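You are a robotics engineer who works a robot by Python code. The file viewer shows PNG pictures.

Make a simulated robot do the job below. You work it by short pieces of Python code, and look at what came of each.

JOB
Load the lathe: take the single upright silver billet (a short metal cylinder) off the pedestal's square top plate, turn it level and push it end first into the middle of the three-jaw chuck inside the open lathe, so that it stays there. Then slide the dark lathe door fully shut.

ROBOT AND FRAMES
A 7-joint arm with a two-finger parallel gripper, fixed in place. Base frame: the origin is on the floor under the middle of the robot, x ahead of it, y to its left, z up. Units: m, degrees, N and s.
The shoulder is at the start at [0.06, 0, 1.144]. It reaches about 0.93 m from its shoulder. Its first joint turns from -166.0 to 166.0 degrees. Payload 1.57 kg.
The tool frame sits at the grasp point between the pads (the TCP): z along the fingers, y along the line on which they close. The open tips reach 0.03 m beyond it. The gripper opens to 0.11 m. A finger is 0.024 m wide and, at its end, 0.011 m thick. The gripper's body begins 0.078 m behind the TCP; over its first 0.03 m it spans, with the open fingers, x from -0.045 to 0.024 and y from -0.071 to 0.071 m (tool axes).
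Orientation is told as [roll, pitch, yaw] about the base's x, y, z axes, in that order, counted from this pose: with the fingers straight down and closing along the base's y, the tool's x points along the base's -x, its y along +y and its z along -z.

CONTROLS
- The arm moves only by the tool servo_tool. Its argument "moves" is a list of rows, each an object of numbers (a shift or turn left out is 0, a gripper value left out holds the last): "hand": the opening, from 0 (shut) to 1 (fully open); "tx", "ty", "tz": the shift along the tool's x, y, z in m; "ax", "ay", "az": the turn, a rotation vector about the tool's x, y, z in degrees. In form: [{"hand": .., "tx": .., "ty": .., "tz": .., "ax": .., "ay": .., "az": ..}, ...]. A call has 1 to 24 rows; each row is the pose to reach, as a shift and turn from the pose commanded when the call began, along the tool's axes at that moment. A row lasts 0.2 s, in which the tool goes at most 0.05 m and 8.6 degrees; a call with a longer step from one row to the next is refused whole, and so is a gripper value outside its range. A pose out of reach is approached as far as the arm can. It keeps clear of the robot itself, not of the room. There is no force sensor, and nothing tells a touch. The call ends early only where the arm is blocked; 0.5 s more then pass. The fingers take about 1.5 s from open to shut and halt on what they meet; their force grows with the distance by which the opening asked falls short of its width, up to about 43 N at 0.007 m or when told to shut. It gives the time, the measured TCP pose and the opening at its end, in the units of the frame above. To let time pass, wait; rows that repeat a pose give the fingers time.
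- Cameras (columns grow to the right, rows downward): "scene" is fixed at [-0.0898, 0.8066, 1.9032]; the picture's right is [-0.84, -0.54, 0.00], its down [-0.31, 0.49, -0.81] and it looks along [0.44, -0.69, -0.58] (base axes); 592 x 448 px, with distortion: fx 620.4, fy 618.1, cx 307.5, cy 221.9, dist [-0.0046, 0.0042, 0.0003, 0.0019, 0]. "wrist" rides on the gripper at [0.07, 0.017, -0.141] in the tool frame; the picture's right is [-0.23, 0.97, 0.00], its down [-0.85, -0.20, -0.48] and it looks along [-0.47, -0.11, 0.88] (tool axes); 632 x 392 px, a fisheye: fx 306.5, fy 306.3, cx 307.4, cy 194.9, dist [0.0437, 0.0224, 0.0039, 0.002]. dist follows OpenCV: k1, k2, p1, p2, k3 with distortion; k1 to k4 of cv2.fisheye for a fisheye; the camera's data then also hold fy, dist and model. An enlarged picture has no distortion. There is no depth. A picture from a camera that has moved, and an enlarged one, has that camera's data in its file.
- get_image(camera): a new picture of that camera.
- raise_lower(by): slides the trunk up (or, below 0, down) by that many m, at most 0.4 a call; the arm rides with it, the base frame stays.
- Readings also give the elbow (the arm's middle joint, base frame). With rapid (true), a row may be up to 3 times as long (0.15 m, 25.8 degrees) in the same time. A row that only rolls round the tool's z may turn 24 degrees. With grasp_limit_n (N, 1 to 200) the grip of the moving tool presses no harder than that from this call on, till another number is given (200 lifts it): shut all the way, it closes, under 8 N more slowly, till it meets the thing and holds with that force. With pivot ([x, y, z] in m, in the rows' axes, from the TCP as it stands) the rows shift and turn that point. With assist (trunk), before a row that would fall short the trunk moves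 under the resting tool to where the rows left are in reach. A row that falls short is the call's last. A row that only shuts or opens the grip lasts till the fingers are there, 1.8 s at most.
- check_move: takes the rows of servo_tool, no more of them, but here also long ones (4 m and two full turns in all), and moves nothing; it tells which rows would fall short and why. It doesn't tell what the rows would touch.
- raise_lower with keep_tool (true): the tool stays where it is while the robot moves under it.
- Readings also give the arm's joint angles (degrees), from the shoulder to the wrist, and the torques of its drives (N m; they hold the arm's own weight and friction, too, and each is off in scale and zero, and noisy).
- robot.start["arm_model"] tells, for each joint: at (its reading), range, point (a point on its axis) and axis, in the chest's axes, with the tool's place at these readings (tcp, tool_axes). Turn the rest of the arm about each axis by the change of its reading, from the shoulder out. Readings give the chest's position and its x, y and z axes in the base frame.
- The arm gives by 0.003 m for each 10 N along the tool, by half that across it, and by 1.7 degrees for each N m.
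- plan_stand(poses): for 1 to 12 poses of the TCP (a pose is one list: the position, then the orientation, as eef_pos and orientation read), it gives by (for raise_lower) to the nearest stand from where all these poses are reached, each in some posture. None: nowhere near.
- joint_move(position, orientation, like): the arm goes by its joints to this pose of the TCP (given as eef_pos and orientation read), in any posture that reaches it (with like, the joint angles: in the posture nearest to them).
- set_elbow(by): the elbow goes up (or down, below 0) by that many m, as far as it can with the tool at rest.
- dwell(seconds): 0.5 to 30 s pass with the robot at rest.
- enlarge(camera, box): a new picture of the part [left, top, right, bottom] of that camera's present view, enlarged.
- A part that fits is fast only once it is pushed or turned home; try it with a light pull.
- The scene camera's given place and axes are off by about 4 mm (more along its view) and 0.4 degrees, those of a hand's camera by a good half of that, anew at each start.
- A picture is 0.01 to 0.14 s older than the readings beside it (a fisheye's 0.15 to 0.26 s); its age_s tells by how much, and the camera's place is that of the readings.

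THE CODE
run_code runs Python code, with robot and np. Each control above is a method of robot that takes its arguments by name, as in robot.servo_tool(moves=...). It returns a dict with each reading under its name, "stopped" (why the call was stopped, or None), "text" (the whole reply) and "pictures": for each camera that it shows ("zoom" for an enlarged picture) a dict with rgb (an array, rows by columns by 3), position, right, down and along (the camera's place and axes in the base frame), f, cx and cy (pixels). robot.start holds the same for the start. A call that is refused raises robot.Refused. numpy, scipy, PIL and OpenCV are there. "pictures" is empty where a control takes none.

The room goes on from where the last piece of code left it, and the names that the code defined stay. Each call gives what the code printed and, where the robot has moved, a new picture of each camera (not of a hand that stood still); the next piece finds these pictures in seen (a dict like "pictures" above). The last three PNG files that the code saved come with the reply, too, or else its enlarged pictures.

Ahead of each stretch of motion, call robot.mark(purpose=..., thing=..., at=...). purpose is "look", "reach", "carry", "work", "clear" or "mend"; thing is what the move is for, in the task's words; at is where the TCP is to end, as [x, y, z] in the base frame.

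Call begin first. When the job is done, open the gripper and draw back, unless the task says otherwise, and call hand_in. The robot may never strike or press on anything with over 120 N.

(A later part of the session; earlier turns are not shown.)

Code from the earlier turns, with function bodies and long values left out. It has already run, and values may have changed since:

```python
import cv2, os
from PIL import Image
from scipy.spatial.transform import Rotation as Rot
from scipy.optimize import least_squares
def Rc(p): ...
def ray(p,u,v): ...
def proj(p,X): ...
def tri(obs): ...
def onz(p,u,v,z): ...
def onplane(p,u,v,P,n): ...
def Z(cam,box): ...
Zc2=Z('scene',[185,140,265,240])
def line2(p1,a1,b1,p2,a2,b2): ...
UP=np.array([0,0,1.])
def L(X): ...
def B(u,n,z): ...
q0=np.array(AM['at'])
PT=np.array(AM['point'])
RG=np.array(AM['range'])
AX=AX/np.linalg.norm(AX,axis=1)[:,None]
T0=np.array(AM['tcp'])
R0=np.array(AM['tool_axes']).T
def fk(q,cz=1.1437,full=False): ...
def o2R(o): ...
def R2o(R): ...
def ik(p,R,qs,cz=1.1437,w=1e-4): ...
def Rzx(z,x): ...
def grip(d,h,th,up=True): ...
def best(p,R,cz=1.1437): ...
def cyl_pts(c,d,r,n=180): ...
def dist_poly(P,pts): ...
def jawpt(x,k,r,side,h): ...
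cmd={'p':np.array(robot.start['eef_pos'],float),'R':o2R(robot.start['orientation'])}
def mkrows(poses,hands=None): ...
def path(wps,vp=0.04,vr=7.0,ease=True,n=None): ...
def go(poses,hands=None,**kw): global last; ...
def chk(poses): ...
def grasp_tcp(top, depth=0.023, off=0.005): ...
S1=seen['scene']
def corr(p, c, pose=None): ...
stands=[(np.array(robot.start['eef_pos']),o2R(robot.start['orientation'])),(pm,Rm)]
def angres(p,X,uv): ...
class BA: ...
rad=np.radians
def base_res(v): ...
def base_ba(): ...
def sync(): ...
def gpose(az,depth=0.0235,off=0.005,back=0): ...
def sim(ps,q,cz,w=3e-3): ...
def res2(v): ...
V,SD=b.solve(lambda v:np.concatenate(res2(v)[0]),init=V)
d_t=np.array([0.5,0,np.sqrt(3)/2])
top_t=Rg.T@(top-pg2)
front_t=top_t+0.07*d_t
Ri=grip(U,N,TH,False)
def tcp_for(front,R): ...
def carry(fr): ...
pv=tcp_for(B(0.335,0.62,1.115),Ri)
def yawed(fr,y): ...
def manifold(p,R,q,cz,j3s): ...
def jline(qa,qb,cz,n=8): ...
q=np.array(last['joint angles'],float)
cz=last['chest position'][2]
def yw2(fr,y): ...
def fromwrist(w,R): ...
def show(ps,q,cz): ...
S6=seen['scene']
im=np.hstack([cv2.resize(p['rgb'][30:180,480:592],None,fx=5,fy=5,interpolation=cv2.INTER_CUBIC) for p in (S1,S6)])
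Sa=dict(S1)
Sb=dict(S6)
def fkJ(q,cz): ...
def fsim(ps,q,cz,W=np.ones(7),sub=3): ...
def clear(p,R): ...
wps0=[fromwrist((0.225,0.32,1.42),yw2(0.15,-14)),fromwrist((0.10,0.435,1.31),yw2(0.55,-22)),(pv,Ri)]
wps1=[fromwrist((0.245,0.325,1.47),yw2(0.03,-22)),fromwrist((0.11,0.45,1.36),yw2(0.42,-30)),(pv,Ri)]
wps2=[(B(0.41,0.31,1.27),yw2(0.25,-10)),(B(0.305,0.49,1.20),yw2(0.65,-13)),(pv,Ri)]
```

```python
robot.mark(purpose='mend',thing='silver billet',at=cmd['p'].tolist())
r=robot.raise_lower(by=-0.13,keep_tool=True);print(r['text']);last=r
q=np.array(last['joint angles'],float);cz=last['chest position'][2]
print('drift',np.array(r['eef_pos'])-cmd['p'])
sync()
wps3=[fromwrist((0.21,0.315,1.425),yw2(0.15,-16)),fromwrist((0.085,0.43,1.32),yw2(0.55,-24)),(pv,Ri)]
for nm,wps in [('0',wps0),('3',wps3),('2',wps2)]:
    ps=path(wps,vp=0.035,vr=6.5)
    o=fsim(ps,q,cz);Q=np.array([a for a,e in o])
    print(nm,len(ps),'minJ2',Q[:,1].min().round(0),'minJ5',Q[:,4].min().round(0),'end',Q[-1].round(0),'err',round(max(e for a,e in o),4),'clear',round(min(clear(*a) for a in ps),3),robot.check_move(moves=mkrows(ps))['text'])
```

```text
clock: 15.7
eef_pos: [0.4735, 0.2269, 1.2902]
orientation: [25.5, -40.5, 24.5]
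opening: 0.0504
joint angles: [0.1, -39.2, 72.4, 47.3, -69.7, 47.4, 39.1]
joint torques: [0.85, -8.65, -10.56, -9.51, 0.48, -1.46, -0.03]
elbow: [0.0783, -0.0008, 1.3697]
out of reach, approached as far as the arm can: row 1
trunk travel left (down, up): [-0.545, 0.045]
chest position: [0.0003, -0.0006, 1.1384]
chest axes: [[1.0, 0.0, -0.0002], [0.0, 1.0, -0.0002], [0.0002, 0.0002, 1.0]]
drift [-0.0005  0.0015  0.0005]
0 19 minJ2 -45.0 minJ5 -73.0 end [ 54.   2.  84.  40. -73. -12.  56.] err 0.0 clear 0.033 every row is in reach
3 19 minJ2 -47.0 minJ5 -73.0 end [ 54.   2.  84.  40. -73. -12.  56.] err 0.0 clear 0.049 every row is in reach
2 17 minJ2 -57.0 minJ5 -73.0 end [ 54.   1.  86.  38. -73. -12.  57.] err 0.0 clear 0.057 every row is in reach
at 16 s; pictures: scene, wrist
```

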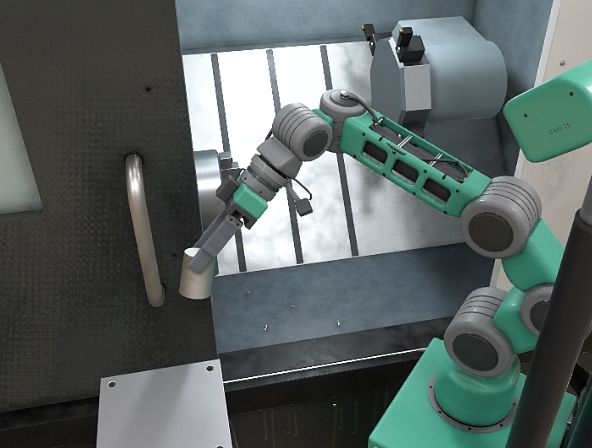

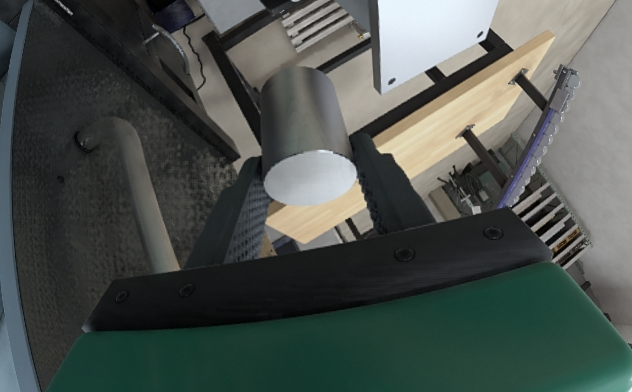

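```python
Wst=np.array([1,1,0.05,1,1,1,1.])
qe=fsim(path(wps0,vp=0.035,vr=6.5),q,cz,W=Wst)[-1];print(qe)
qe=qe[0]
def clearc(p,R):
    m=1
    for X,r_ in [(p+R@front_t,0.027),(p+R@top_t,0.04)]:
        u,n,z=L(X);rr=min(np.hypot(n-0.62,z-1.117),np.hypot(n-0.69,z-1.07))
        m=min(m,np.hypot(max(0.39-u,0),max(rr-0.105,0))-r_)
    return m
def jpath(a,b,c):
    out=[]
    for s_ in np.linspace(0,1,41)[1:]:
        w=np.array([1-(1-s_)**a,s_**b,s_,s_**b,s_,s_**c,s_]);qq=q+(qe-q)*w;qq[4]+=bump*np.sin(np.pi*s_);out.append((qq,)+fkJ(qq,cz)[:2])
    return out
for bump in [0,10,20]:
  for a,b_,c in [(1,1,1),(1.3,1.5,1),(1.5,1.5,1.3),(1.5,2,1),(1.5,2,1.5),(2,2,1.5)]:
    o=jpath(a,b_,c);P=np.array([x[1] for x in o])
    print(bump,a,b_,c,'door',round(min(clear(*x[1:]) for x in o),3),'chuck',round(min(clearc(*x[1:]) for x in o),3),'len',np.linalg.norm(np.diff(P,axis=0),axis=1).sum().round(3),'min wrist u',min(L(fkJ(x[0],cz)[3][4])[0] for x in o).round(3))
```

```text
(array([ 53.9594,   5.7832,  72.4799,  51.8955, -73.6997, -13.3175,
        51.7412]), np.float64(7.177223041517896e-07))
0 1 1 1 door -0.027 chuck -0.037 len 0.553 min wrist u -0.025
0 1.3 1.5 1 door -0.018 chuck -0.027 len 0.558 min wrist u -0.025
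0 1.5 1.5 1.3 door 0.005 chuck -0.027 len 0.538 min wrist u -0.025
0 1.5 2 1 door -0.005 chuck -0.023 len 0.584 min wrist u -0.025
0 1.5 2 1.5 door 0.017 chuck -0.026 len 0.548 min wrist u -0.025
0 2 2 1.5 door 0.036 chuck -0.009 len 0.551 min wrist u -0.025
10 1 1 1 door -0.033 chuck -0.04 len 0.566 min wrist u -0.025
10 1.3 1.5 1 door -0.027 chuck -0.027 len 0.574 min wrist u -0.025
10 1.5 1.5 1.3 door -0.01 chuck -0.027 len 0.55 min wrist u -0.025
10 1.5 2 1 door -0.022 chuck -0.024 len 0.605 min wrist u -0.025
10 1.5 2 1.5 door 0.003 chuck -0.027 len 0.562 min wrist u -0.025
10 2 2 1.5 door 0.02 chuck -0.011 len 0.57 min wrist u -0.025
20 1 1 1 door -0.04 chuck -0.04 len 0.582 min wrist u -0.025
20 1.3 1.5 1 door -0.027 chuck -0.027 len 0.595 min wrist u -0.025
20 1.5 1.5 1.3 door -0.017 chuck -0.027 len 0.57 min wrist u -0.025
20 1.5 2 1 door -0.027 chuck -0.023 len 0.634 min wrist u -0.025
20 1.5 2 1.5 door -0.006 chuck -0.027 len 0.585 min wrist u -0.025
20 2 2 1.5 door 0.009 chuck -0.009 len 0.604 min wrist u -0.025
at 16 s; pictures: none, as the robot has not moved
```

```python
K=10;fi=[0,1,3,4,5,6]
def unpack(x):
    Q=np.tile(q,(K-1,1));Q[:,fi]=x.reshape(K-1,6);return np.vstack([q,Q,qe])
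def cost(x):
    Q=unpack(x);F=[fkJ(a,cz) for a in Q];P=np.array([f[0] for f in F]);Rs=Rot.from_matrix([f[1] for f in F])
    dR=(Rs[1:]*Rs[:-1].inv()).as_rotvec();dP=np.diff(P,axis=0)
    return np.r_[dP.ravel(),0.25*dR.ravel(),3*np.diff(dP,axis=0).ravel(),0.8*np.diff(dR,axis=0).ravel(),0.001*np.diff(Q,axis=0).ravel(),
      0.05*np.maximum(-39-Q[1:,1],0),0.05*np.maximum(-76-Q[:,4],0),0.05*np.maximum(Q[:,5]-68,0),
      [10*max(0.055-clear(f[0],f[1]),0) for f in F],[10*max(0.035-clearc(f[0],f[1]),0) for f in F[:-1]]]
bump=0;o=jpath(2,2,1.5);x0=np.array([o[4*i-1][0][fi] for i in range(1,K)]).ravel()
s=least_squares(cost,x0,max_nfev=40);Q=unpack(s.x)
wq=[fkJ(a,cz)[:2] for a in Q]
for a,(p,R) in zip(Q,wq): print(a.round(0),L(p).round(3),'front',L(p+R@front_t).round(3),round(clear(p,R),3),round(clearc(p,R),3))
ps=path([wq[2],wq[4],wq[6],wq[8],(pv,Ri)],vp=0.035,vr=6.5)
for W in (np.ones(7),Wst):
    o=fsim(ps,q,cz,W=W);Qs=np.array([a for a,e in o]);print(len(ps),'minJ2',Qs[:,1].min().round(0),'minJ5',Qs[:,4].min().round(0),'end',Qs[-1].round(0),max(e for a,e in o))
print(min(clear(*a) for a in ps),min(clearc(*a) for a in ps),robot.check_move(moves=mkrows(ps))['text'])
```

```text
[  0. -39.  72.  47. -70.  47.  39.] [0.494 0.176 1.293] front [0.522 0.153 1.222] 0.151 0.332
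[ 11. -39.  72.  52. -74.  42.  40.] [0.465 0.23  1.276] front [0.498 0.204 1.209] 0.126 0.274
[ 21. -39.  72.  57. -76.  38.  40.] [0.434 0.281 1.257] front [0.473 0.253 1.194] 0.112 0.22
[ 30. -39.  72.  62. -76.  33.  39.] [0.401 0.327 1.238] front [0.446 0.3   1.179] 0.088 0.169
[ 38. -38.  72.  67. -76.  29.  38.] [0.365 0.369 1.219] front [0.417 0.345 1.165] 0.085 0.123
[ 45. -35.  72.  70. -76.  24.  37.] [0.33  0.409 1.201] front [0.389 0.389 1.152] 0.086 0.087
[ 51. -30.  72.  71. -76.  19.  37.] [0.297 0.448 1.183] front [0.363 0.433 1.141] 0.107 0.061
[ 55. -23.  72.  70. -76.  13.  38.] [0.27  0.487 1.165] front [0.341 0.478 1.132] 0.131 0.035
[ 57. -14.  72.  66. -76.   5.  41.] [0.254 0.528 1.148] front [0.329 0.524 1.125] 0.156 0.034
[ 56.  -4.  72.  60. -75.  -3.  46.] [0.25  0.569 1.131] front [0.329 0.572 1.12 ] 0.18 0.034
[ 54.   6.  72.  52. -74. -13.  52.] [0.257 0.611 1.115] front [0.335 0.62  1.115] 0.206 0.028
18 minJ2 -42.0 minJ5 -78.0 end [ 54.   2.  82.  43. -73. -12.  55.] 3.076431004124732e-05
18 minJ2 -40.0 minJ5 -76.0 end [ 54.   6.  72.  52. -74. -13.  52.] 1.0633417367954807e-05
0.08304159450608303 0.02800000000000005 every row is in reach
at 16 s; pictures: scene, wrist
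```

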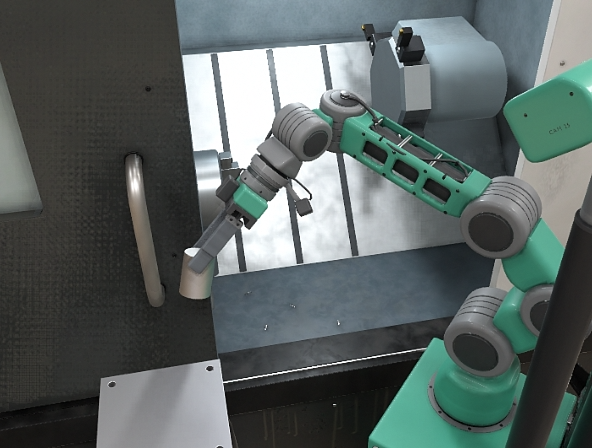

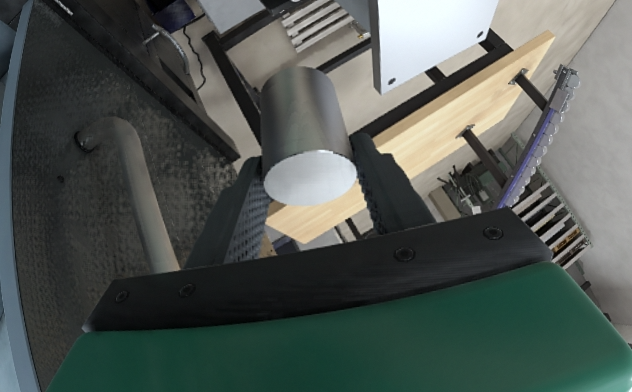

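```python
robot.mark(purpose='carry',thing='silver billet',at=pv.tolist())
r=go(ps)
```

```text
clock: 20.4
eef_pos: [0.6138, -0.2508, 1.1182]
orientation: [89.8, -0.1, -74.7]
opening: 0.0504
joint angles: [54.0, 2.4, 75.2, 49.3, -73.1, -12.1, 54.9]
joint torques: [0.82, -16.53, -11.41, -8.91, -2.01, -1.6, 0.09]
elbow: [0.1595, -0.1356, 1.2799]
joints allow a turn about the tool's z of: [130.0, -230.0]
trunk travel left (down, up): [-0.545, 0.045]
chest position: [-0.0005, -0.0001, 1.1253]
chest axes: [[1.0, 0.0, -0.0003], [0.0, 1.0, 0.0002], [0.0003, -0.0002, 1.0]]
stopped None L [0.2556 0.6118 1.1182] errL [-0.0009  0.0007  0.0032] rot errL [ 0.013  -0.2232  0.1998]
at 20 s; pictures: scene, wrist
```

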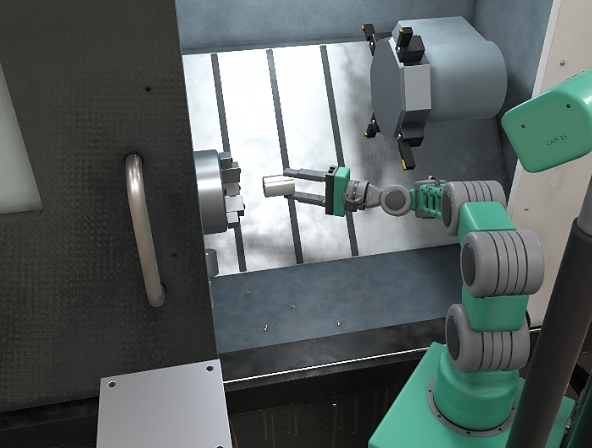

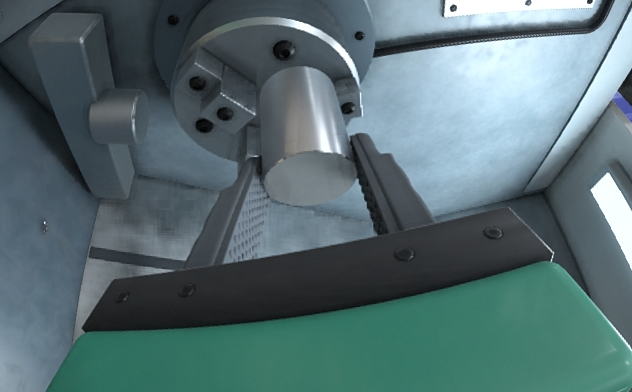

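```python
stands.append((np.array(last['eef_pos']),o2R(last['orientation'])))
W4=seen['wrist'];S4=seen['scene']
Wc1=Z('wrist',[160,0,380,210]);Wc2=Z('wrist',[170,45,280,165]);Zi=Z('scene',[215,140,315,230])
```

```text
{'position': array([ 0.4594, -0.2198,  1.1345]), 'right': array([ 0.0629, -0.2194,  0.9736]), 'down': array([-0.2382, -0.9507, -0.1988]), 'along': array([ 0.9692, -0.2194, -0.112 ]), 'f': 736.7, 'cx': 431.0, 'cy': 581.8, 'age_s': 0.204, 'rgb': (632, 632, 3)}
{'position': array([ 0.4594, -0.2198,  1.1345]), 'right': array([ 0.0629, -0.2194,  0.9736]), 'down': array([-0.2382, -0.9507, -0.1988]), 'along': array([ 0.9692, -0.2194, -0.112 ]), 'f': 1370.7, 'cx': 728.6, 'cy': 766.6, 'age_s': 0.204, 'rgb': (632, 632, 3)}
{'position': array([-0.0898,  0.8066,  1.9032]), 'right': array([-0.8424, -0.5388,  0.    ]), 'down': array([-0.3125,  0.4886, -0.8146]), 'along': array([ 0.4389, -0.6862, -0.58  ]), 'f': 3090.1, 'cx': 507.8, 'cy': 409.9, 'age_s': 0.022, 'rgb': (450, 592, 3)}
at 20 s; pictures: 079_zoom.png, 080_zoom.png, 081_zoom.png
```

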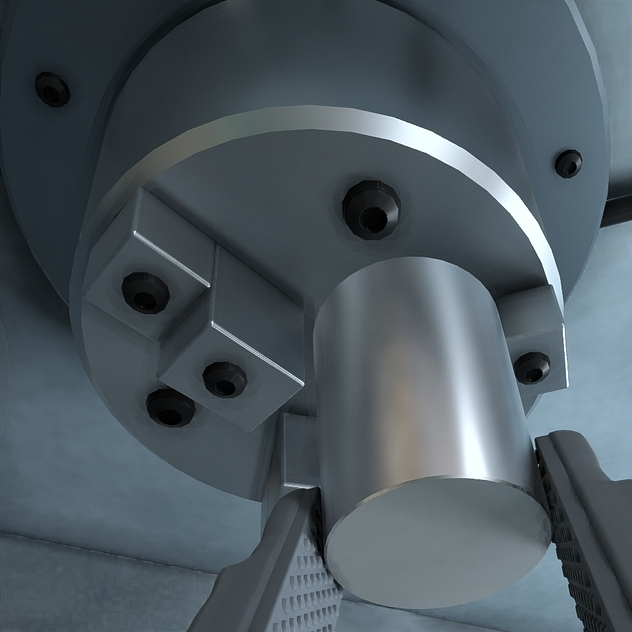

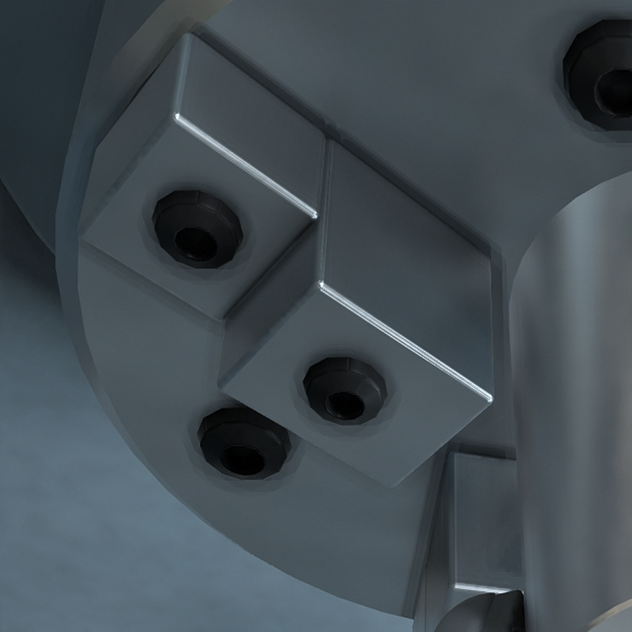

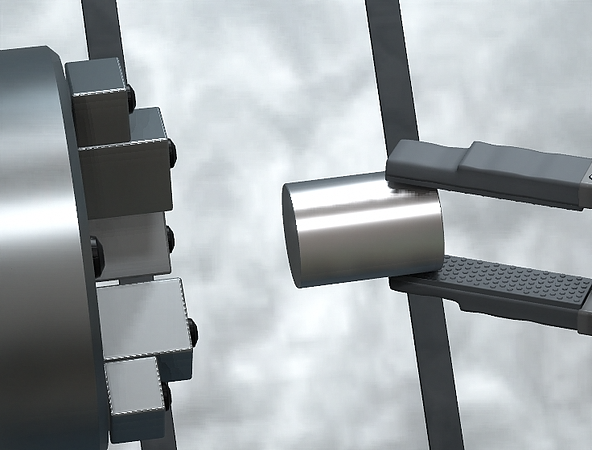

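```python
def cframe(c):
    yaw=c[4];Uu=np.array([np.cos(yaw),np.sin(yaw),0]);Nn=np.array([np.sin(yaw),-np.cos(yaw),0]);return B(*c[:3]),Uu,Nn
def jp(v,k,r,sd,h):
    C,Uu,Nn=cframe(v['ch']);ri,rm,ro,w,h1,h2=v['jaw'];a=v['ch'][3]+rad(120*k)
    er=-np.cos(a)*Nn+np.sin(a)*UP;et=np.sin(a)*Nn+np.cos(a)*UP
    return C-Uu*[0,h1,h2][h]+{'i':ri,'m':rm,'o':ro}[r]*er+sd*w*et
JOB=[('S',Zc2,1.5,[(1,'o',1,2,(317,52)),(1,'o',-1,2,(323,79)),(1,'o',-1,0,(274,86)),(1,'m',1,1,(354,96)),(1,'m',-1,1,(360,125)),(1,'m',-1,0,(278,132)),(1,'i',-1,1,(363,189)),
            (0,'i',1,1,(373,251)),(0,'m',1,1,(382,314)),(0,'m',1,0,(302,323)),(0,'o',1,2,(356,367)),(0,'o',1,0,(308,373)),(0,'o',-1,2,(356,394)),(0,'m',-1,1,(381,340)),(2,'i',1,1,(362,245))]),
     (4,Wc2,2.5,[(0,'o',1,2,(176,117)),(0,'m',1,2,(316,216)),(0,'o',-1,2,(81,235)),(0,'m',-1,2,(224,319)),(0,'o',1,0,(190,33)),(0,'m',1,0,(330,140)),(0,'i',1,0,(491,255)),
                 (0,'m',1,1,(321,286)),(0,'i',1,1,(492,400)),(0,'i',-1,1,(394,487)),(0,'m',-1,1,(219,389)),(2,'i',1,1,(455,585)),(2,'i',1,0,(455,453))]),
     (4,Wc1,1.5,[(1,'o',-1,0,(551,285)),(1,'o',-1,2,(563,322)),(1,'o',1,2,(568,387))])]
RIM=[(4,Wc1,[(316,131),(200,156),(430,154),(500,205),(540,262),(84,340),(130,432),(200,478),(260,501)],[(310,105),(200,125),(125,172),(420,126),(500,178),(552,245),(70,310)])]
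BOB=[(4,Wc1,[(326,555),(550,528),(440,477),(370,496),(510,486),(420,608),(500,585),(350,592)],[(410,256),(350,276),(320,308),(470,273),(495,305)],None),
     ('S4',Zi,[(443,225),(444,255),(439,195)],[(282,205),(286,184),(291,265),(303,287)],[(300,181),(380,172.5),(320,285.5),(420,273)])]
def bil_t(v):
    t=v['bt'];d=d_t+t[3]*np.array([np.sqrt(3)/2,0,-0.5])+t[4]*np.array([0,1.,0]);d/=np.linalg.norm(d);return t[:3],d
def res4(v):
    out,cam,tl=res2(v);C,Uu,Nn=cframe(v['ch'])
    for k,p,sg,ob in JOB:
        c=cam(k,p);out.append(((proj(c,[jp(v,*o[:4]) for o in ob])-np.array([o[4] for o in ob]))/sg).ravel())
    r1,r2,ch=v['rim']
    for k,p,a,b_ in RIM:
        c=cam(k,p);out+=[dist_poly(proj(c,cyl_pts(C,Uu,r1,90)),a)/2,dist_poly(proj(c,cyl_pts(C+ch*Uu,Uu,r2,90)),b_)/2]
    t,d=bil_t(v);ln=v['bil'][2]-v['bil'][3];r=v['bil'][4]
    for k,p,a,b_,sil in BOB:
        st=int(k[1:]) if isinstance(k,str) else k;c=cam('S' if isinstance(k,str) else k,p)
        A=tl(st,t+0.0005*d);F=tl(st,t+(ln-0.0005)*d);dd=F-A
        PA=proj(c,cyl_pts(A,dd,r,90));PF=proj(c,cyl_pts(F,dd,r,90))
        if a: out.append(dist_poly(PA,a)/1.5)
        if b_: out.append(dist_poly(PF,b_)/1.5)
        if sil:
            dn=dd/np.linalg.norm(dd);o_=c['position']
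            e=[]
            for uv in sil:
                ry=ray(c,*uv);nn=np.cross(ry,dn);nn/=np.linalg.norm(nn);e.append((abs((A-o_)@nn)-r)*c['f']/np.linalg.norm(A-o_))
            out.append(np.array(e)/1.0)
    return out,cam,tl
def ba4():
    b=base_ba();b.add('ch',[0.435,0.63,1.11,rad(-29.4),rad(45.1)],[np.inf]*4+[rad(.3)]);b.add('jaw',[0.028,0.066,0.094,0.015,0.042,0.025]);b.add('rim',[0.094,0.1,0.006])
    b.add('bt',list(top_t)+[0,0],[0.003,0.0005,0.003,0.03,0.01]);return b
def report(V,SD,st):
    for n in ['cs','cw','e%d'%st,'bil','ch','jaw','rim','bt']: print(n,V[n],SD[n])
    out,cam,tl=res4(V);t,d=bil_t(V);ln=V['bil'][2]-V['bil'][3];A=tl(st,t);F=tl(st,t+ln*d);C,Uu,Nn=cframe(V['ch'])
    M=np.array([Uu,Nn,UP]);print('yaw',np.degrees(V['ch'][4]),'front-chuck',M@(F-C),'rear',M@(A-C),'dir deg',np.degrees(M@(F-A)/ln)[1:]);return F,A,C,Uu,Nn
b=ba4();V,SD=b.solve(lambda v:np.concatenate(res4(v)[0]),init=V)
print(2*b.o.cost,len(b.o.fun),np.abs(b.o.fun).max());_=report(V,SD,4)
print([np.abs(x).max().round(1) for x in res4(V)[0][-11:]])
```

```text
138.01385335827962 268 2.482820841265698
cs [-0.0006  0.0026  0.0024  0.0079  0.0031 -0.0023] [0.0018 0.0019 0.0027 0.0015 0.0016 0.0018]
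cw [ 0.0012  0.0022  0.0046  0.0042 -0.0032  0.0009] [0.0004 0.0006 0.0007 0.002  0.0017 0.0017]
e4 [ 0.      0.0002 -0.0002 -0.0008  0.0031  0.0012] [0.0005 0.0005 0.0005 0.002  0.0019 0.002 ]
bil [0.3961 0.396  1.2398 1.17   0.0253] [0.0005 0.0006 0.0008 0.0009 0.0001]
ch [ 0.4263  0.702   1.072  -0.5269  0.7866] [0.0011 0.001  0.0007 0.0037 0.0034]
jaw [0.0292 0.0697 0.0993 0.0163 0.0444 0.0257] [0.0003 0.0003 0.0003 0.0002 0.0004 0.0004]
rim [0.0999 0.1055 0.0057] [0.0004 0.0005 0.0013]
bt [-0.0046  0.0006  0.0106  0.0192  0.0037] [0.0004 0.0003 0.0009 0.0051 0.0042]
yaw 45.066701707116465 front-chuck [-0.0938 -0.0827  0.0463] rear [-0.1636 -0.0809  0.0465] dir deg [-1.4045 -0.1688]
[np.float64(0.5), np.float64(1.2), np.float64(2.5), np.float64(1.7), np.float64(1.7), np.float64(0.8), np.float64(1.6), np.float64(0.7), np.float64(0.3), np.float64(1.0), np.float64(1.2)]
at 20 s; pictures: none, as the robot has not moved
```

```python
def truepose(V,st):
    e=V['e%d'%st];return stands[st][0]+e[:3],Rot.from_rotvec(e[3:]).as_matrix()@stands[st][1]
cmd['p'],cmd['R']=truepose(V,4)
t_,d_=bil_t(V);ln=V['bil'][2]-V['bil'][3];C,Uu,Nn=cframe(V['ch'])
dnow=cmd['R']@d_;ax_=np.cross(dnow,Uu);Rn=Rot.from_rotvec(ax_*0.8).as_matrix()@cmd['R']
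ft=t_+ln*d_
def at(gap,dn=0,dz=0,R=None):
    R=Rn if R is None else R
    return (C-gap*Uu+dn*Nn+dz*UP-R@ft,R)
ps=path([at(0.075,-0.012,0.007),at(0.0555)],vp=0.025)
print(len(ps),[L(p+R@ft).round(3) for p,R in ps])
t=robot.check_move(moves=mkrows(ps+[at(-0.004)]))['text'];print(t)
if t.startswith('every'):
    robot.mark(purpose='carry',thing='silver billet',at=ps[-1][0].tolist())
    r=go(ps)
    stands.append((np.array(last['eef_pos']),o2R(last['orientation'])))
    W5=seen['wrist']
    Wc3=Z('wrist',[190,0,430,215]);Zi2=Z('scene',[210,150,300,225])
```

```text
6 [array([0.333, 0.629, 1.113]), array([0.333, 0.648, 1.102]), array([0.337, 0.667, 1.092]), array([0.346, 0.684, 1.082]), array([0.362, 0.697, 1.075]), array([0.371, 0.702, 1.072])]
every row is in reach
clock: 22.1
eef_pos: [0.6973, -0.2806, 1.071]
orientation: [89.9, 0.1, -76.0]
opening: 0.0504
joint angles: [47.9, 29.0, 62.2, 33.0, -66.1, -15.3, 59.3]
joint torques: [1.19, -22.56, -11.54, -8.94, -1.78, -1.67, 0.02]
elbow: [0.2124, -0.1721, 1.2213]
joints allow a turn about the tool's z of: [120.0, -240.0]
trunk travel left (down, up): [-0.532, 0.058]
chest position: [-0.0006, -0.0001, 1.1254]
chest axes: [[1.0, 0.0, -0.0002], [0.0, 1.0, 0.0002], [0.0002, -0.0002, 1.0]]
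stopped None L [0.2934 0.692  1.071 ] errL [-0.0007 -0.0009 -0.0005] rot errL [ 0.0231  0.2096 -0.246 ]
{'position': array([ 0.5438, -0.2466,  1.0847]), 'right': array([ 0.0569, -0.2225,  0.9732]), 'down': array([-0.2595, -0.9446, -0.2008]), 'along': array([ 0.9641, -0.2412, -0.1116]), 'f': 680.1, 'cx': 308.3, 'cy': 549.8, 'age_s': 0.201, 'rgb': (632, 632, 3)}
{'position': array([-0.0898,  0.8066,  1.9032]), 'right': array([-0.8424, -0.5388,  0.    ]), 'down': array([-0.3125,  0.4886, -0.8146]), 'along': array([ 0.4389, -0.6862, -0.58  ]), 'f': 3708.0, 'cx': 610.2, 'cy': 431.6, 'age_s': 0.051, 'rgb': (450, 592, 3)}
at 22 s; pictures: scene, wrist, 084_zoom.png, 085_zoom.png
```

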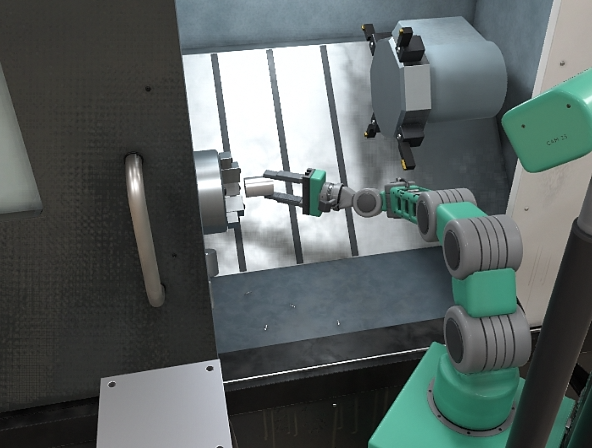

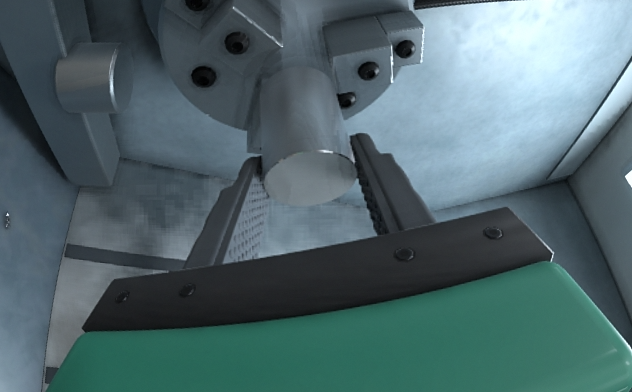

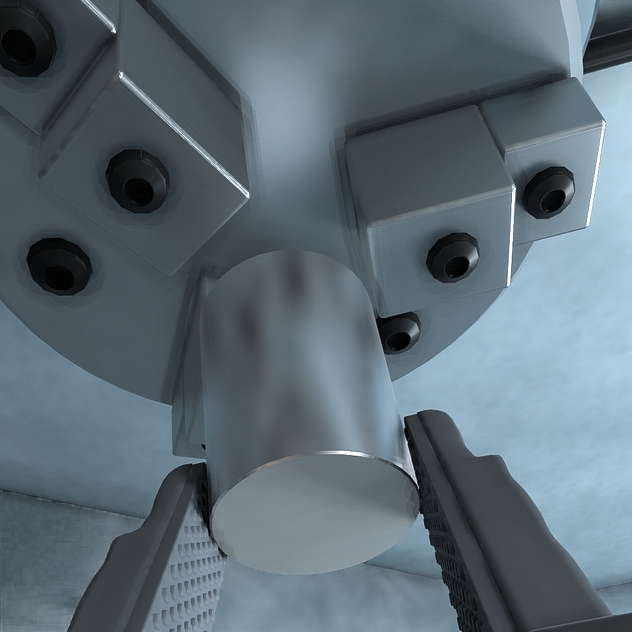

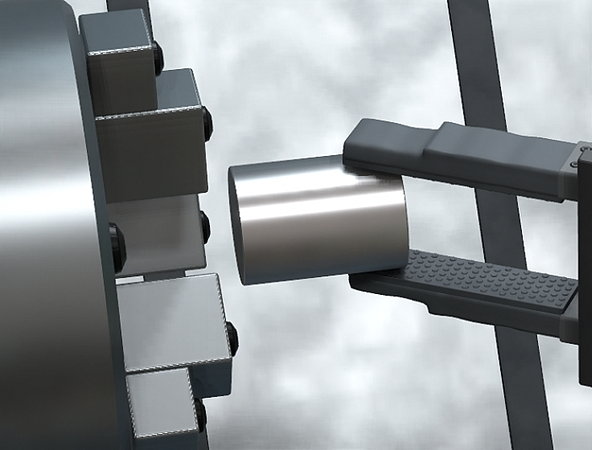

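```python
JOB+=[(5,Wc3,1.5,[(0,'m',1,1,(121,74)),(0,'i',1,1,(248,196)),(0,'i',-1,1,(171,276)),(0,'m',-1,1,(39,177)),(0,'m',-1,2,(40,135)),(0,'i',1,0,(241,98)),
   (1,'i',-1,0,(346,138)),(1,'i',-1,1,(369,225)),(1,'m',-1,1,(513,186)),(1,'m',1,1,(509,286)),(1,'i',1,1,(381,317)),(1,'o',-1,0,(577,78)),(1,'o',-1,2,(604,123)),(1,'o',1,2,(589,228)),(1,'m',-1,0,(478,105))]),
   ('S',Zi2,2,[(1,'m',-1,1,(201,106)),(1,'i',-1,1,(208,191)),(0,'i',1,1,(218,273)),(0,'m',1,1,(231,358)),(1,'o',-1,2,(152,46)),(1,'o',-1,0,(88,54)),(0,'o',1,2,(197,429))])]
BOB+=[(5,Wc3,[(210,524),(419,494),(335,451),(260,468),(390,460),(300,575),(380,553),(240,563)],[(295,250),(240,264),(208,294),(340,263),(365,290)],None),
   ('S5',Zi2,[(407,215),(409,245),(404,185)],[(228,175),(232,230),(241,275),(246,284)],[(240,166),(335,155.5),(260,283),(390,269.5)])]
b=ba4();V,SD=b.solve(lambda v:np.concatenate(res4(v)[0]),init=V)
print(2*b.o.cost,len(b.o.fun),np.abs(b.o.fun).max());F,A,C,Uu,Nn=report(V,SD,5)
out,cam,tl=res4(V);print([np.abs(x).max().round(1) for x in out[-18:]])
print('corner to front',(F-tl(5,[V['fin'][0],0,V['fin'][2]]))@Uu)
def overlay(p,c,curves,name,sc=1):
    im=np.ascontiguousarray(cv2.resize(p['rgb'],None,fx=sc,fy=sc,interpolation=cv2.INTER_CUBIC))
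    for X,col in curves:
        P=(proj(c,X)+0.5)*sc-0.5;cv2.polylines(im,[np.round(P*16).astype(np.int32)],True,col,1,cv2.LINE_AA,4)
    Image.fromarray(im).save(name)
r_=V['bil'][4]
cur=[(cyl_pts(F,F-A,r_),(255,0,0)),(cyl_pts(A,F-A,r_),(255,0,0)),(cyl_pts(C-V['jaw'][4]*Uu,Uu,r_),(0,255,0)),(cyl_pts(C,Uu,r_),(255,255,0))]+[([jp(V,k,*a) for a in [('i',1,1),('i',-1,1),('m',-1,1),('m',1,1)]],(0,255,255)) for k in range(3)]
overlay(Wc3,cam(5,Wc3),cur,'o1.png');overlay(Zi2,cam('S',Zi2),cur,'o2.png',2)
```

```text
400.71652346773107 342 5.868386530450721
cs [-0.0006  0.0042  0.0021  0.0084  0.0028 -0.0017] [0.0016 0.0019 0.0026 0.0013 0.0013 0.0016]
cw [ 0.0021  0.0013  0.0053  0.0025 -0.0067  0.0017] [0.0004 0.0005 0.0007 0.0019 0.0016 0.0015]
e5 [ 0.     -0.0002  0.0008  0.0003 -0.0016 -0.0027] [0.0004 0.0004 0.0004 0.0017 0.0019 0.0019]
bil [0.3963 0.3966 1.2387 1.1687 0.0253] [0.0005 0.0005 0.0008 0.0009 0.0001]
ch [ 0.427   0.7022  1.0702 -0.5162  0.7894] [0.0009 0.0007 0.0005 0.0026 0.003 ]
jaw [0.0294 0.0698 0.0994 0.0165 0.0445 0.0259] [0.0002 0.0002 0.0003 0.0001 0.0003 0.0003]
rim [0.1001 0.1056 0.0059] [0.0004 0.0005 0.0012]
bt [-0.0045  0.      0.0107  0.0122 -0.0028] [0.0004 0.0003 0.0009 0.0039 0.0032]
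yaw 45.229823226926484 front-chuck [-0.0569 -0.0001  0.0015] rear [-0.1268 -0.001   0.0016] dir deg [ 0.6849 -0.1171]
[np.float64(0.6), np.float64(1.3), np.float64(2.4), np.float64(1.9), np.float64(5.9), np.float64(0.7), np.float64(1.5), np.float64(0.8), np.float64(4.4), np.float64(3.4), np.float64(0.4), np.float64(0.9), np.float64(2.3), np.float64(3.4), np.float64(3.8), np.float64(0.7), np.float64(0.8), np.float64(2.0)]
corner to front 0.04531376947262438
at 22 s; pictures: o1.png, o2.png
```

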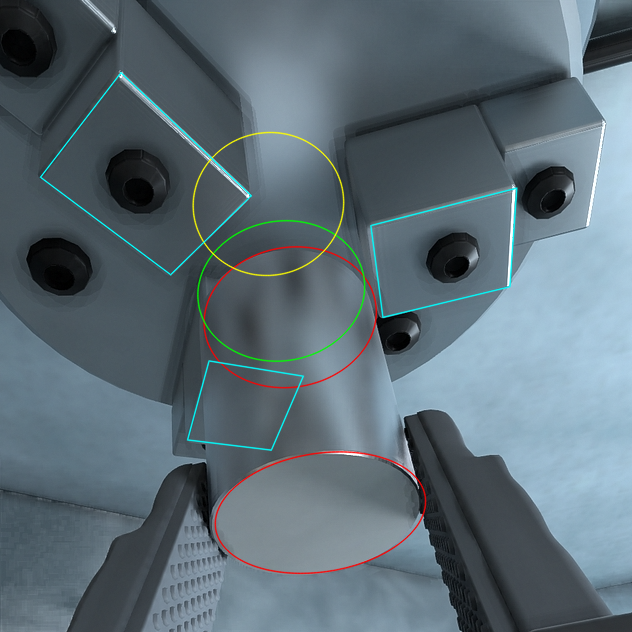

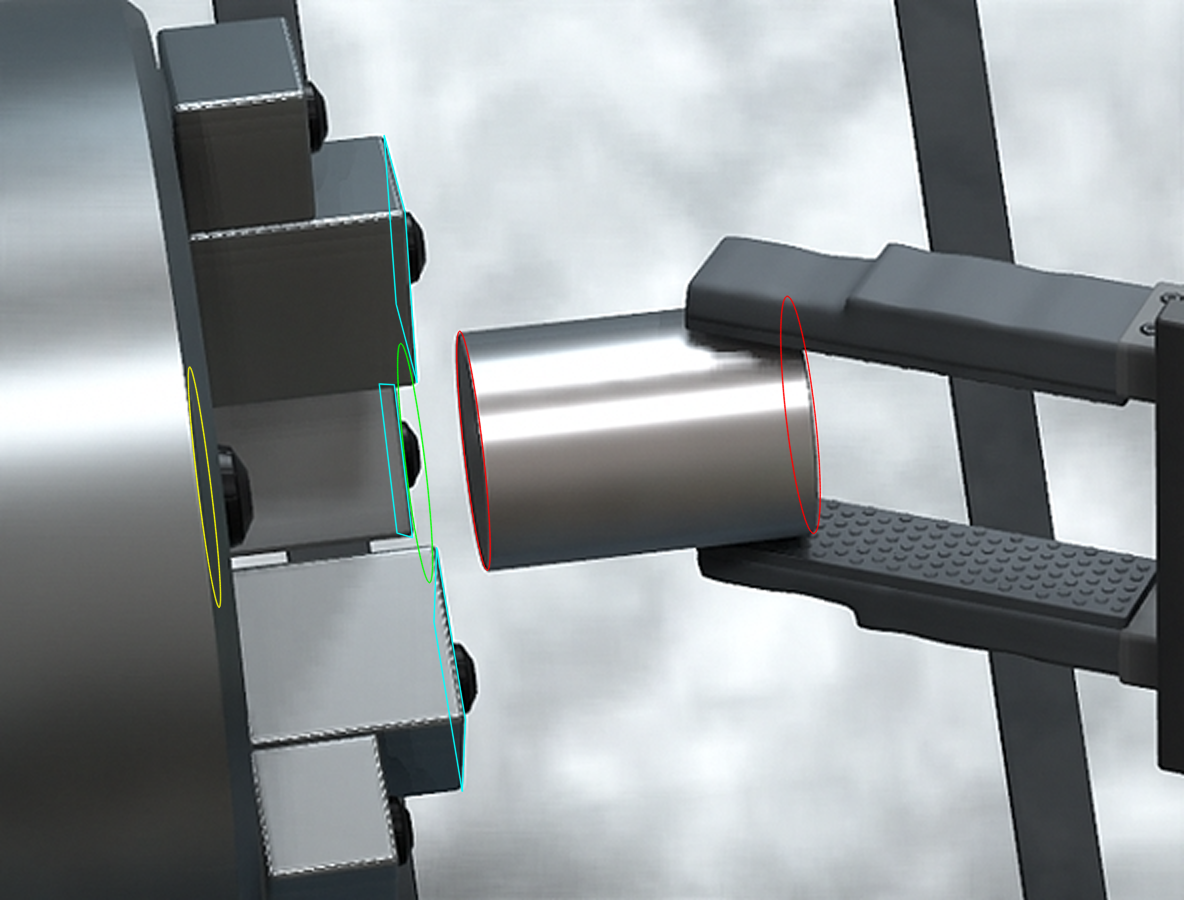

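```python
for k,p,sg,ob in JOB:
    c=cam(k,p);e=proj(c,[jp(V,*o[:4]) for o in ob])-np.array([o[4] for o in ob])
    print(k,[(o[:4],x.round(0).tolist()) for o,x in zip(ob,e) if np.abs(x).max()>2.5])
# local fit: only this stand's two pictures, wrist camera free
def loc(JW,BW,pw,JS,BS,ps_,st):
    b=BA();b.add('c',np.zeros(6),[.004]*3+[rad(1)]*3);b.add('ch',V['ch'],[.001,.001,.001,.02,rad(.2)]);b.add('jaw',V['jaw'],0.0004);b.add('F',L(F));b.add('d',[0,0]);b.add('bl',[0.07,0.0253],[0.0005,0.0002])
    cw0=cam(st,pw);cs0=cam('S',ps_)
    def fun(v):
        o=[];C,Uu,Nn=cframe(v['ch']);d=Uu+v['d'][0]*Nn+v['d'][1]*UP;d/=np.linalg.norm(d);Fq=B(*v['F']);ln,r=v['bl']
        for c,ob,(a,b_,sil) in [(corr(cw0,v['c']),JW,BW),(cs0,JS,BS)]:
            o.append(((proj(c,[jp(v,*x[:4]) for x in ob])-np.array([x[4] for x in ob]))/1.5).ravel())
            if a:o.append(dist_poly(proj(c,cyl_pts(Fq-(ln-0.0005)*d,d,r,90)),a)/1.5)
            if b_:o.append(dist_poly(proj(c,cyl_pts(Fq-0.0005*d,d,r,90)),b_)/1.5)
            for uv in (sil or []):
                nn=np.cross(ray(c,*uv),d);nn/=np.linalg.norm(nn);o.append([(abs((Fq-c['position'])@nn)-r)*c['f']/np.linalg.norm(Fq-c['position'])])
        return np.concatenate(o)
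    v,sd=b.solve(fun,loss='soft_l1');print('c',v['c'],'front-chuck',v['F']-v['ch'][:3],'dir',np.degrees(v['d']),np.degrees(sd['d']),v['jaw'],v['bl'],np.abs(b.o.fun).max(),2*b.o.cost);return v
vl=loc(JOB[3][3],BOB[2][2:],Wc3,JOB[4][3],BOB[3][2:],Zi2,5)
```

```text
S []
4 [((0, 'm', 1, 2), [6.0, 3.0]), ((0, 'm', -1, 2), [2.0, 4.0]), ((0, 'm', 1, 0), [-1.0, -4.0]), ((0, 'm', 1, 1), [-4.0, -2.0]), ((0, 'i', -1, 1), [-4.0, -0.0]), ((2, 'i', 1, 1), [-4.0, 1.0]), ((2, 'i', 1, 0), [-3.0, -3.0])]
4 [((1, 'o', -1, 2), [0.0, 3.0])]
5 [((0, 'i', 1, 1), [3.0, -1.0]), ((0, 'm', -1, 2), [6.0, 1.0]), ((0, 'i', 1, 0), [-1.0, 9.0]), ((1, 'm', -1, 1), [3.0, 2.0]), ((1, 'o', 1, 2), [-3.0, -2.0])]
S []
c [ 0.0009 -0.0007  0.0002 -0.0022 -0.0013 -0.0046] front-chuck [-0.0569  0.0004  0.0003] dir [ 1.2826 -0.7526] [0.5175 0.3875] [0.0292 0.0697 0.0994 0.0165 0.0443 0.0259] [0.0703 0.0253] 6.03392669452766 40.324143797873326
at 22 s; pictures: none, as the robot has not moved
```

```python
cmd['p'],cmd['R']=truepose(V,5)
C,Uu,Nn=cframe(V['ch'])
ft=cmd['R'].T@(F-cmd['p'])
dn_=Uu+rad(0.8)*Nn+rad(-0.35)*UP;Rn=Rot.from_rotvec(np.cross(dn_/np.linalg.norm(dn_),Uu)).as_matrix()@cmd['R']
off=(0.0,0.0006)   # keep the mean of both fits
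gaps=[0.050,0.040,0.029,0.019,0.011,0.005,0.001,-0.002]
ps=[at(g,*off) for g in gaps]
robot.mark(purpose='work',thing='silver billet into the three-jaw chuck',at=ps[-1][0].tolist())
r=go(ps)
stands.append((np.array(last['eef_pos']),o2R(last['orientation'])))
W6=seen['wrist']
Wc4=Z('wrist',[190,0,430,215]);Zi3=Z('scene',[210,150,300,225])
```

```text
clock: 24.0
eef_pos: [0.7382, -0.2407, 1.0699]
orientation: [90.2, 0.2, -75.2]
opening: 0.0504
joint angles: [41.5, 30.8, 60.0, 32.6, -60.9, -18.1, 61.5]
joint torques: [0.1, -22.33, -12.24, -9.95, -1.76, -1.67, 0.17]
elbow: [0.2355, -0.1577, 1.2211]
joints allow a turn about the tool's z of: [110.0, -240.0]
trunk travel left (down, up): [-0.532, 0.058]
chest position: [-0.0006, -0.0001, 1.1253]
chest axes: [[1.0, -0.0001, -0.0002], [0.0001, 1.0, 0.0002], [0.0002, -0.0002, 1.0]]
stopped None L [0.3506 0.6928 1.0699] errL [-0.0015 -0.0004 -0.0006] rot errL [-0.0159 -0.1178  0.1552]
{'position': array([ 0.5854, -0.2085,  1.0854]), 'right': array([ 0.055 , -0.2226,  0.9734]), 'down': array([-0.2456, -0.9479, -0.203 ]), 'along': array([ 0.9678, -0.228 , -0.1067]), 'f': 680.1, 'cx': 308.3, 'cy': 549.8, 'age_s': 0.196, 'rgb': (632, 632, 3)}
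{'position': array([-0.0898,  0.8066,  1.9032]), 'right': array([-0.8424, -0.5388,  0.    ]), 'down': array([-0.3125,  0.4886, -0.8146]), 'along': array([ 0.4389, -0.6862, -0.58  ]), 'f': 3708.0, 'cx': 610.2, 'cy': 431.6, 'age_s': 0.047, 'rgb': (450, 592, 3)}
at 24 s; pictures: scene, wrist, 088_zoom.png, 089_zoom.png
```

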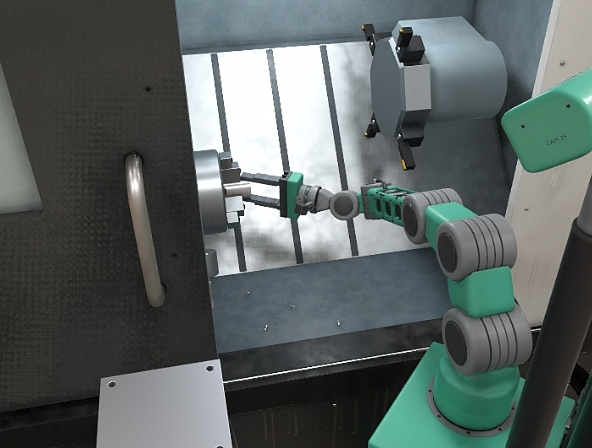

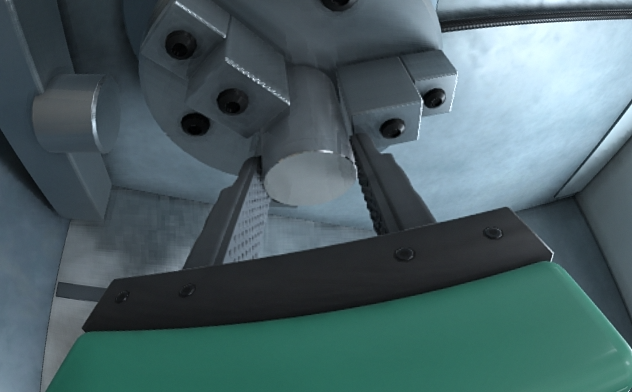

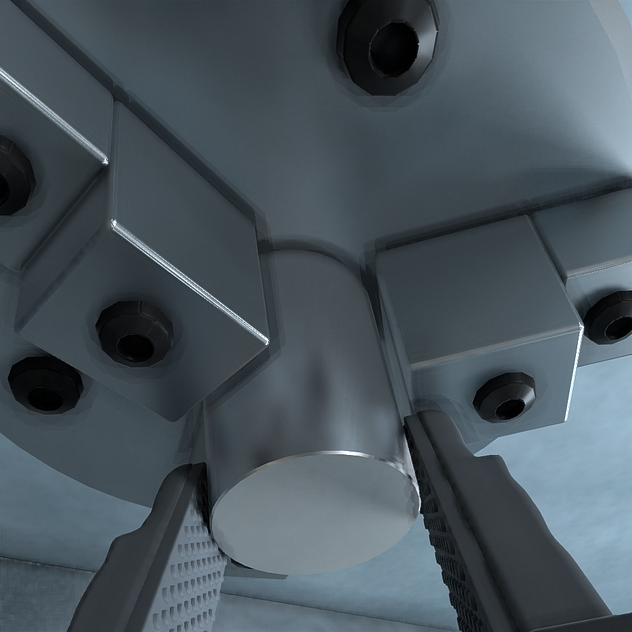

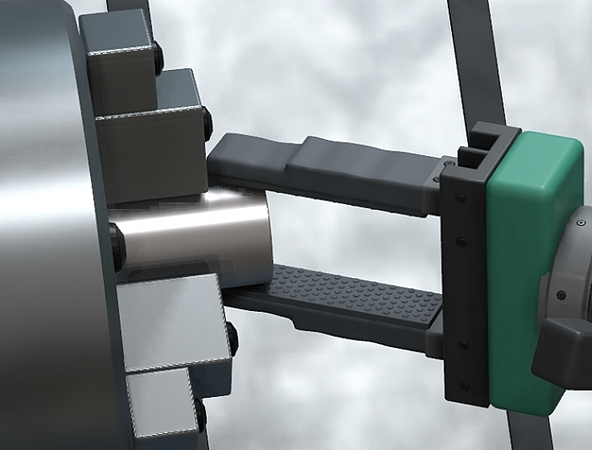

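```python
JW6=[(0,'m',1,1,(113,222)),(0,'i',1,1,(268,343)),(0,'i',-1,1,(174,422)),(0,'m',-1,1,(14,327)),(0,'m',1,2,(107,162)),(1,'i',-1,0,(376,252)),(1,'i',-1,1,(410,367)),(1,'m',-1,1,(582,326)),(1,'m',1,1,(566,421)),(1,'m',-1,0,(528,215))]
BW6=(BOB[2][2],[(295,250),(340,263),(365,290)],None)
BS6=([(270,228),(273,262),(267,200)],None,[(130,283.5+0)][:0])
b=ba4();V,SD=b.solve(lambda v:np.concatenate(res4(v)[0]),init=V,loss='soft_l1');out,cam,tl=res4(V);F=tl(6,ft)
vl=loc(JW6,BW6,Wc4,JOB[4][3],BS6,Zi3,6)
Wc5=Z('wrist',[270,45,350,105]);Zi4=Z('scene',[220,165,270,210])
```

```text
c [-0.0017  0.0015  0.0008  0.0005  0.0031  0.0041] front-chuck [0.0008 0.0014 0.0002] dir [ 0.065  -0.0992] [0.6432 0.5446] [0.0292 0.0695 0.0993 0.0162 0.0441 0.0257] [0.0701 0.0254] 4.295603128002104 21.867945772716332
{'position': array([ 0.5854, -0.2085,  1.0854]), 'right': array([ 0.055 , -0.2226,  0.9734]), 'down': array([-0.2456, -0.9479, -0.203 ]), 'along': array([ 0.9678, -0.228 , -0.1067]), 'f': 2241.8, 'cx': 295.3, 'cy': 1245.8, 'age_s': 0.196, 'rgb': (632, 632, 3)}
{'position': array([-0.0898,  0.8066,  1.9032]), 'right': array([-0.8424, -0.5388,  0.    ]), 'down': array([-0.3125,  0.4886, -0.8146]), 'along': array([ 0.4389, -0.6862, -0.58  ]), 'f': 6180.0, 'cx': 919.3, 'cy': 569.3, 'age_s': 0.047, 'rgb': (450, 592, 3)}
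at 24 s; pictures: 091_zoom.png, 092_zoom.png
```

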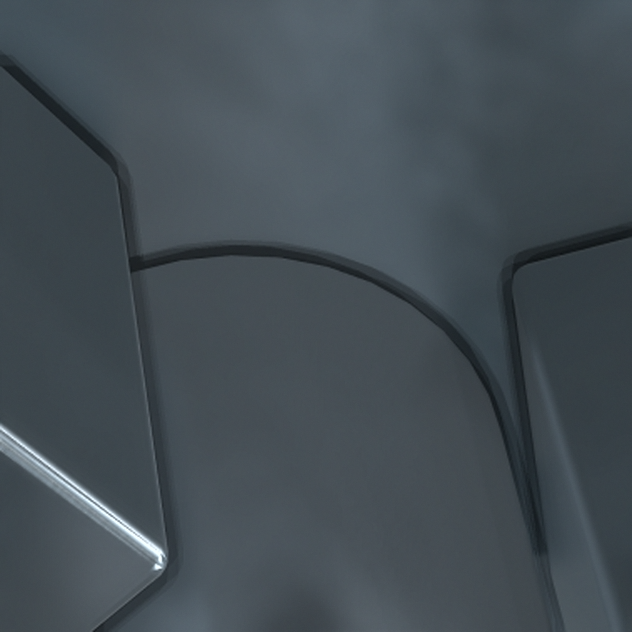

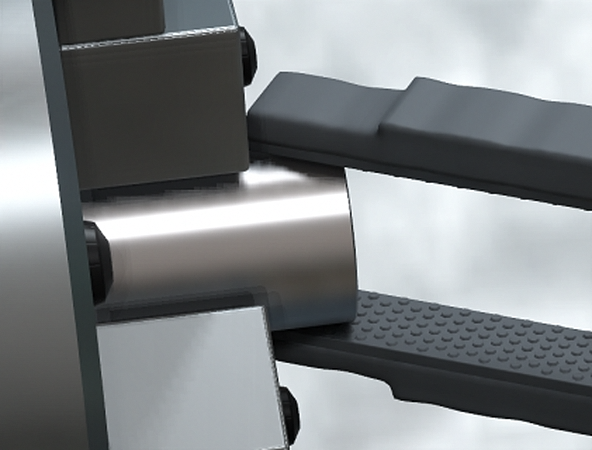

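```python
ps=[at(-0.004,-0.0005,0.0006),at(-0.006,-0.0005,0.0006)]
robot.mark(purpose='work',thing='silver billet into the three-jaw chuck',at=ps[-1][0].tolist())
r=go(ps)
Wc6=Z('wrist',[190,0,430,215]);Zi5=Z('scene',[220,165,270,210])
```

```text
clock: 24.6
eef_pos: [0.7381, -0.2407, 1.0698]
orientation: [90.2, 0.2, -75.2]
opening: 0.0504
joint angles: [41.3, 31.0, 59.9, 32.6, -60.8, -18.1, 61.4]
joint torques: [-2.81, -21.3, -11.83, -9.36, -1.81, -1.25, 0.16]
elbow: [0.2355, -0.1577, 1.2211]
joints allow a turn about the tool's z of: [110.0, -240.0]
trunk travel left (down, up): [-0.532, 0.058]
chest position: [-0.0011, -0.0016, 1.1258]
chest axes: [[1.0, -0.001, 0.0004], [0.001, 1.0, 0.0005], [-0.0004, -0.0005, 1.0]]
stopped None L [0.3505 0.6927 1.0698] errL [-0.0056  0.0001 -0.0007] rot errL [-0.0159 -0.1178  0.1552]
{'position': array([ 0.5854, -0.2085,  1.0852]), 'right': array([ 0.0544, -0.222 ,  0.9736]), 'down': array([-0.2456, -0.948 , -0.2025]), 'along': array([ 0.9678, -0.2282, -0.1061]), 'f': 680.1, 'cx': 308.3, 'cy': 549.8, 'age_s': 0.195, 'rgb': (632, 632, 3)}
{'position': array([-0.0898,  0.8066,  1.9032]), 'right': array([-0.8424, -0.5388,  0.    ]), 'down': array([-0.3125,  0.4886, -0.8146]), 'along': array([ 0.4389, -0.6862, -0.58  ]), 'f': 6180.0, 'cx': 919.3, 'cy': 569.3, 'age_s': 0.046, 'rgb': (450, 592, 3)}
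at 25 s; pictures: scene, wrist, 094_zoom.png, 095_zoom.png
```

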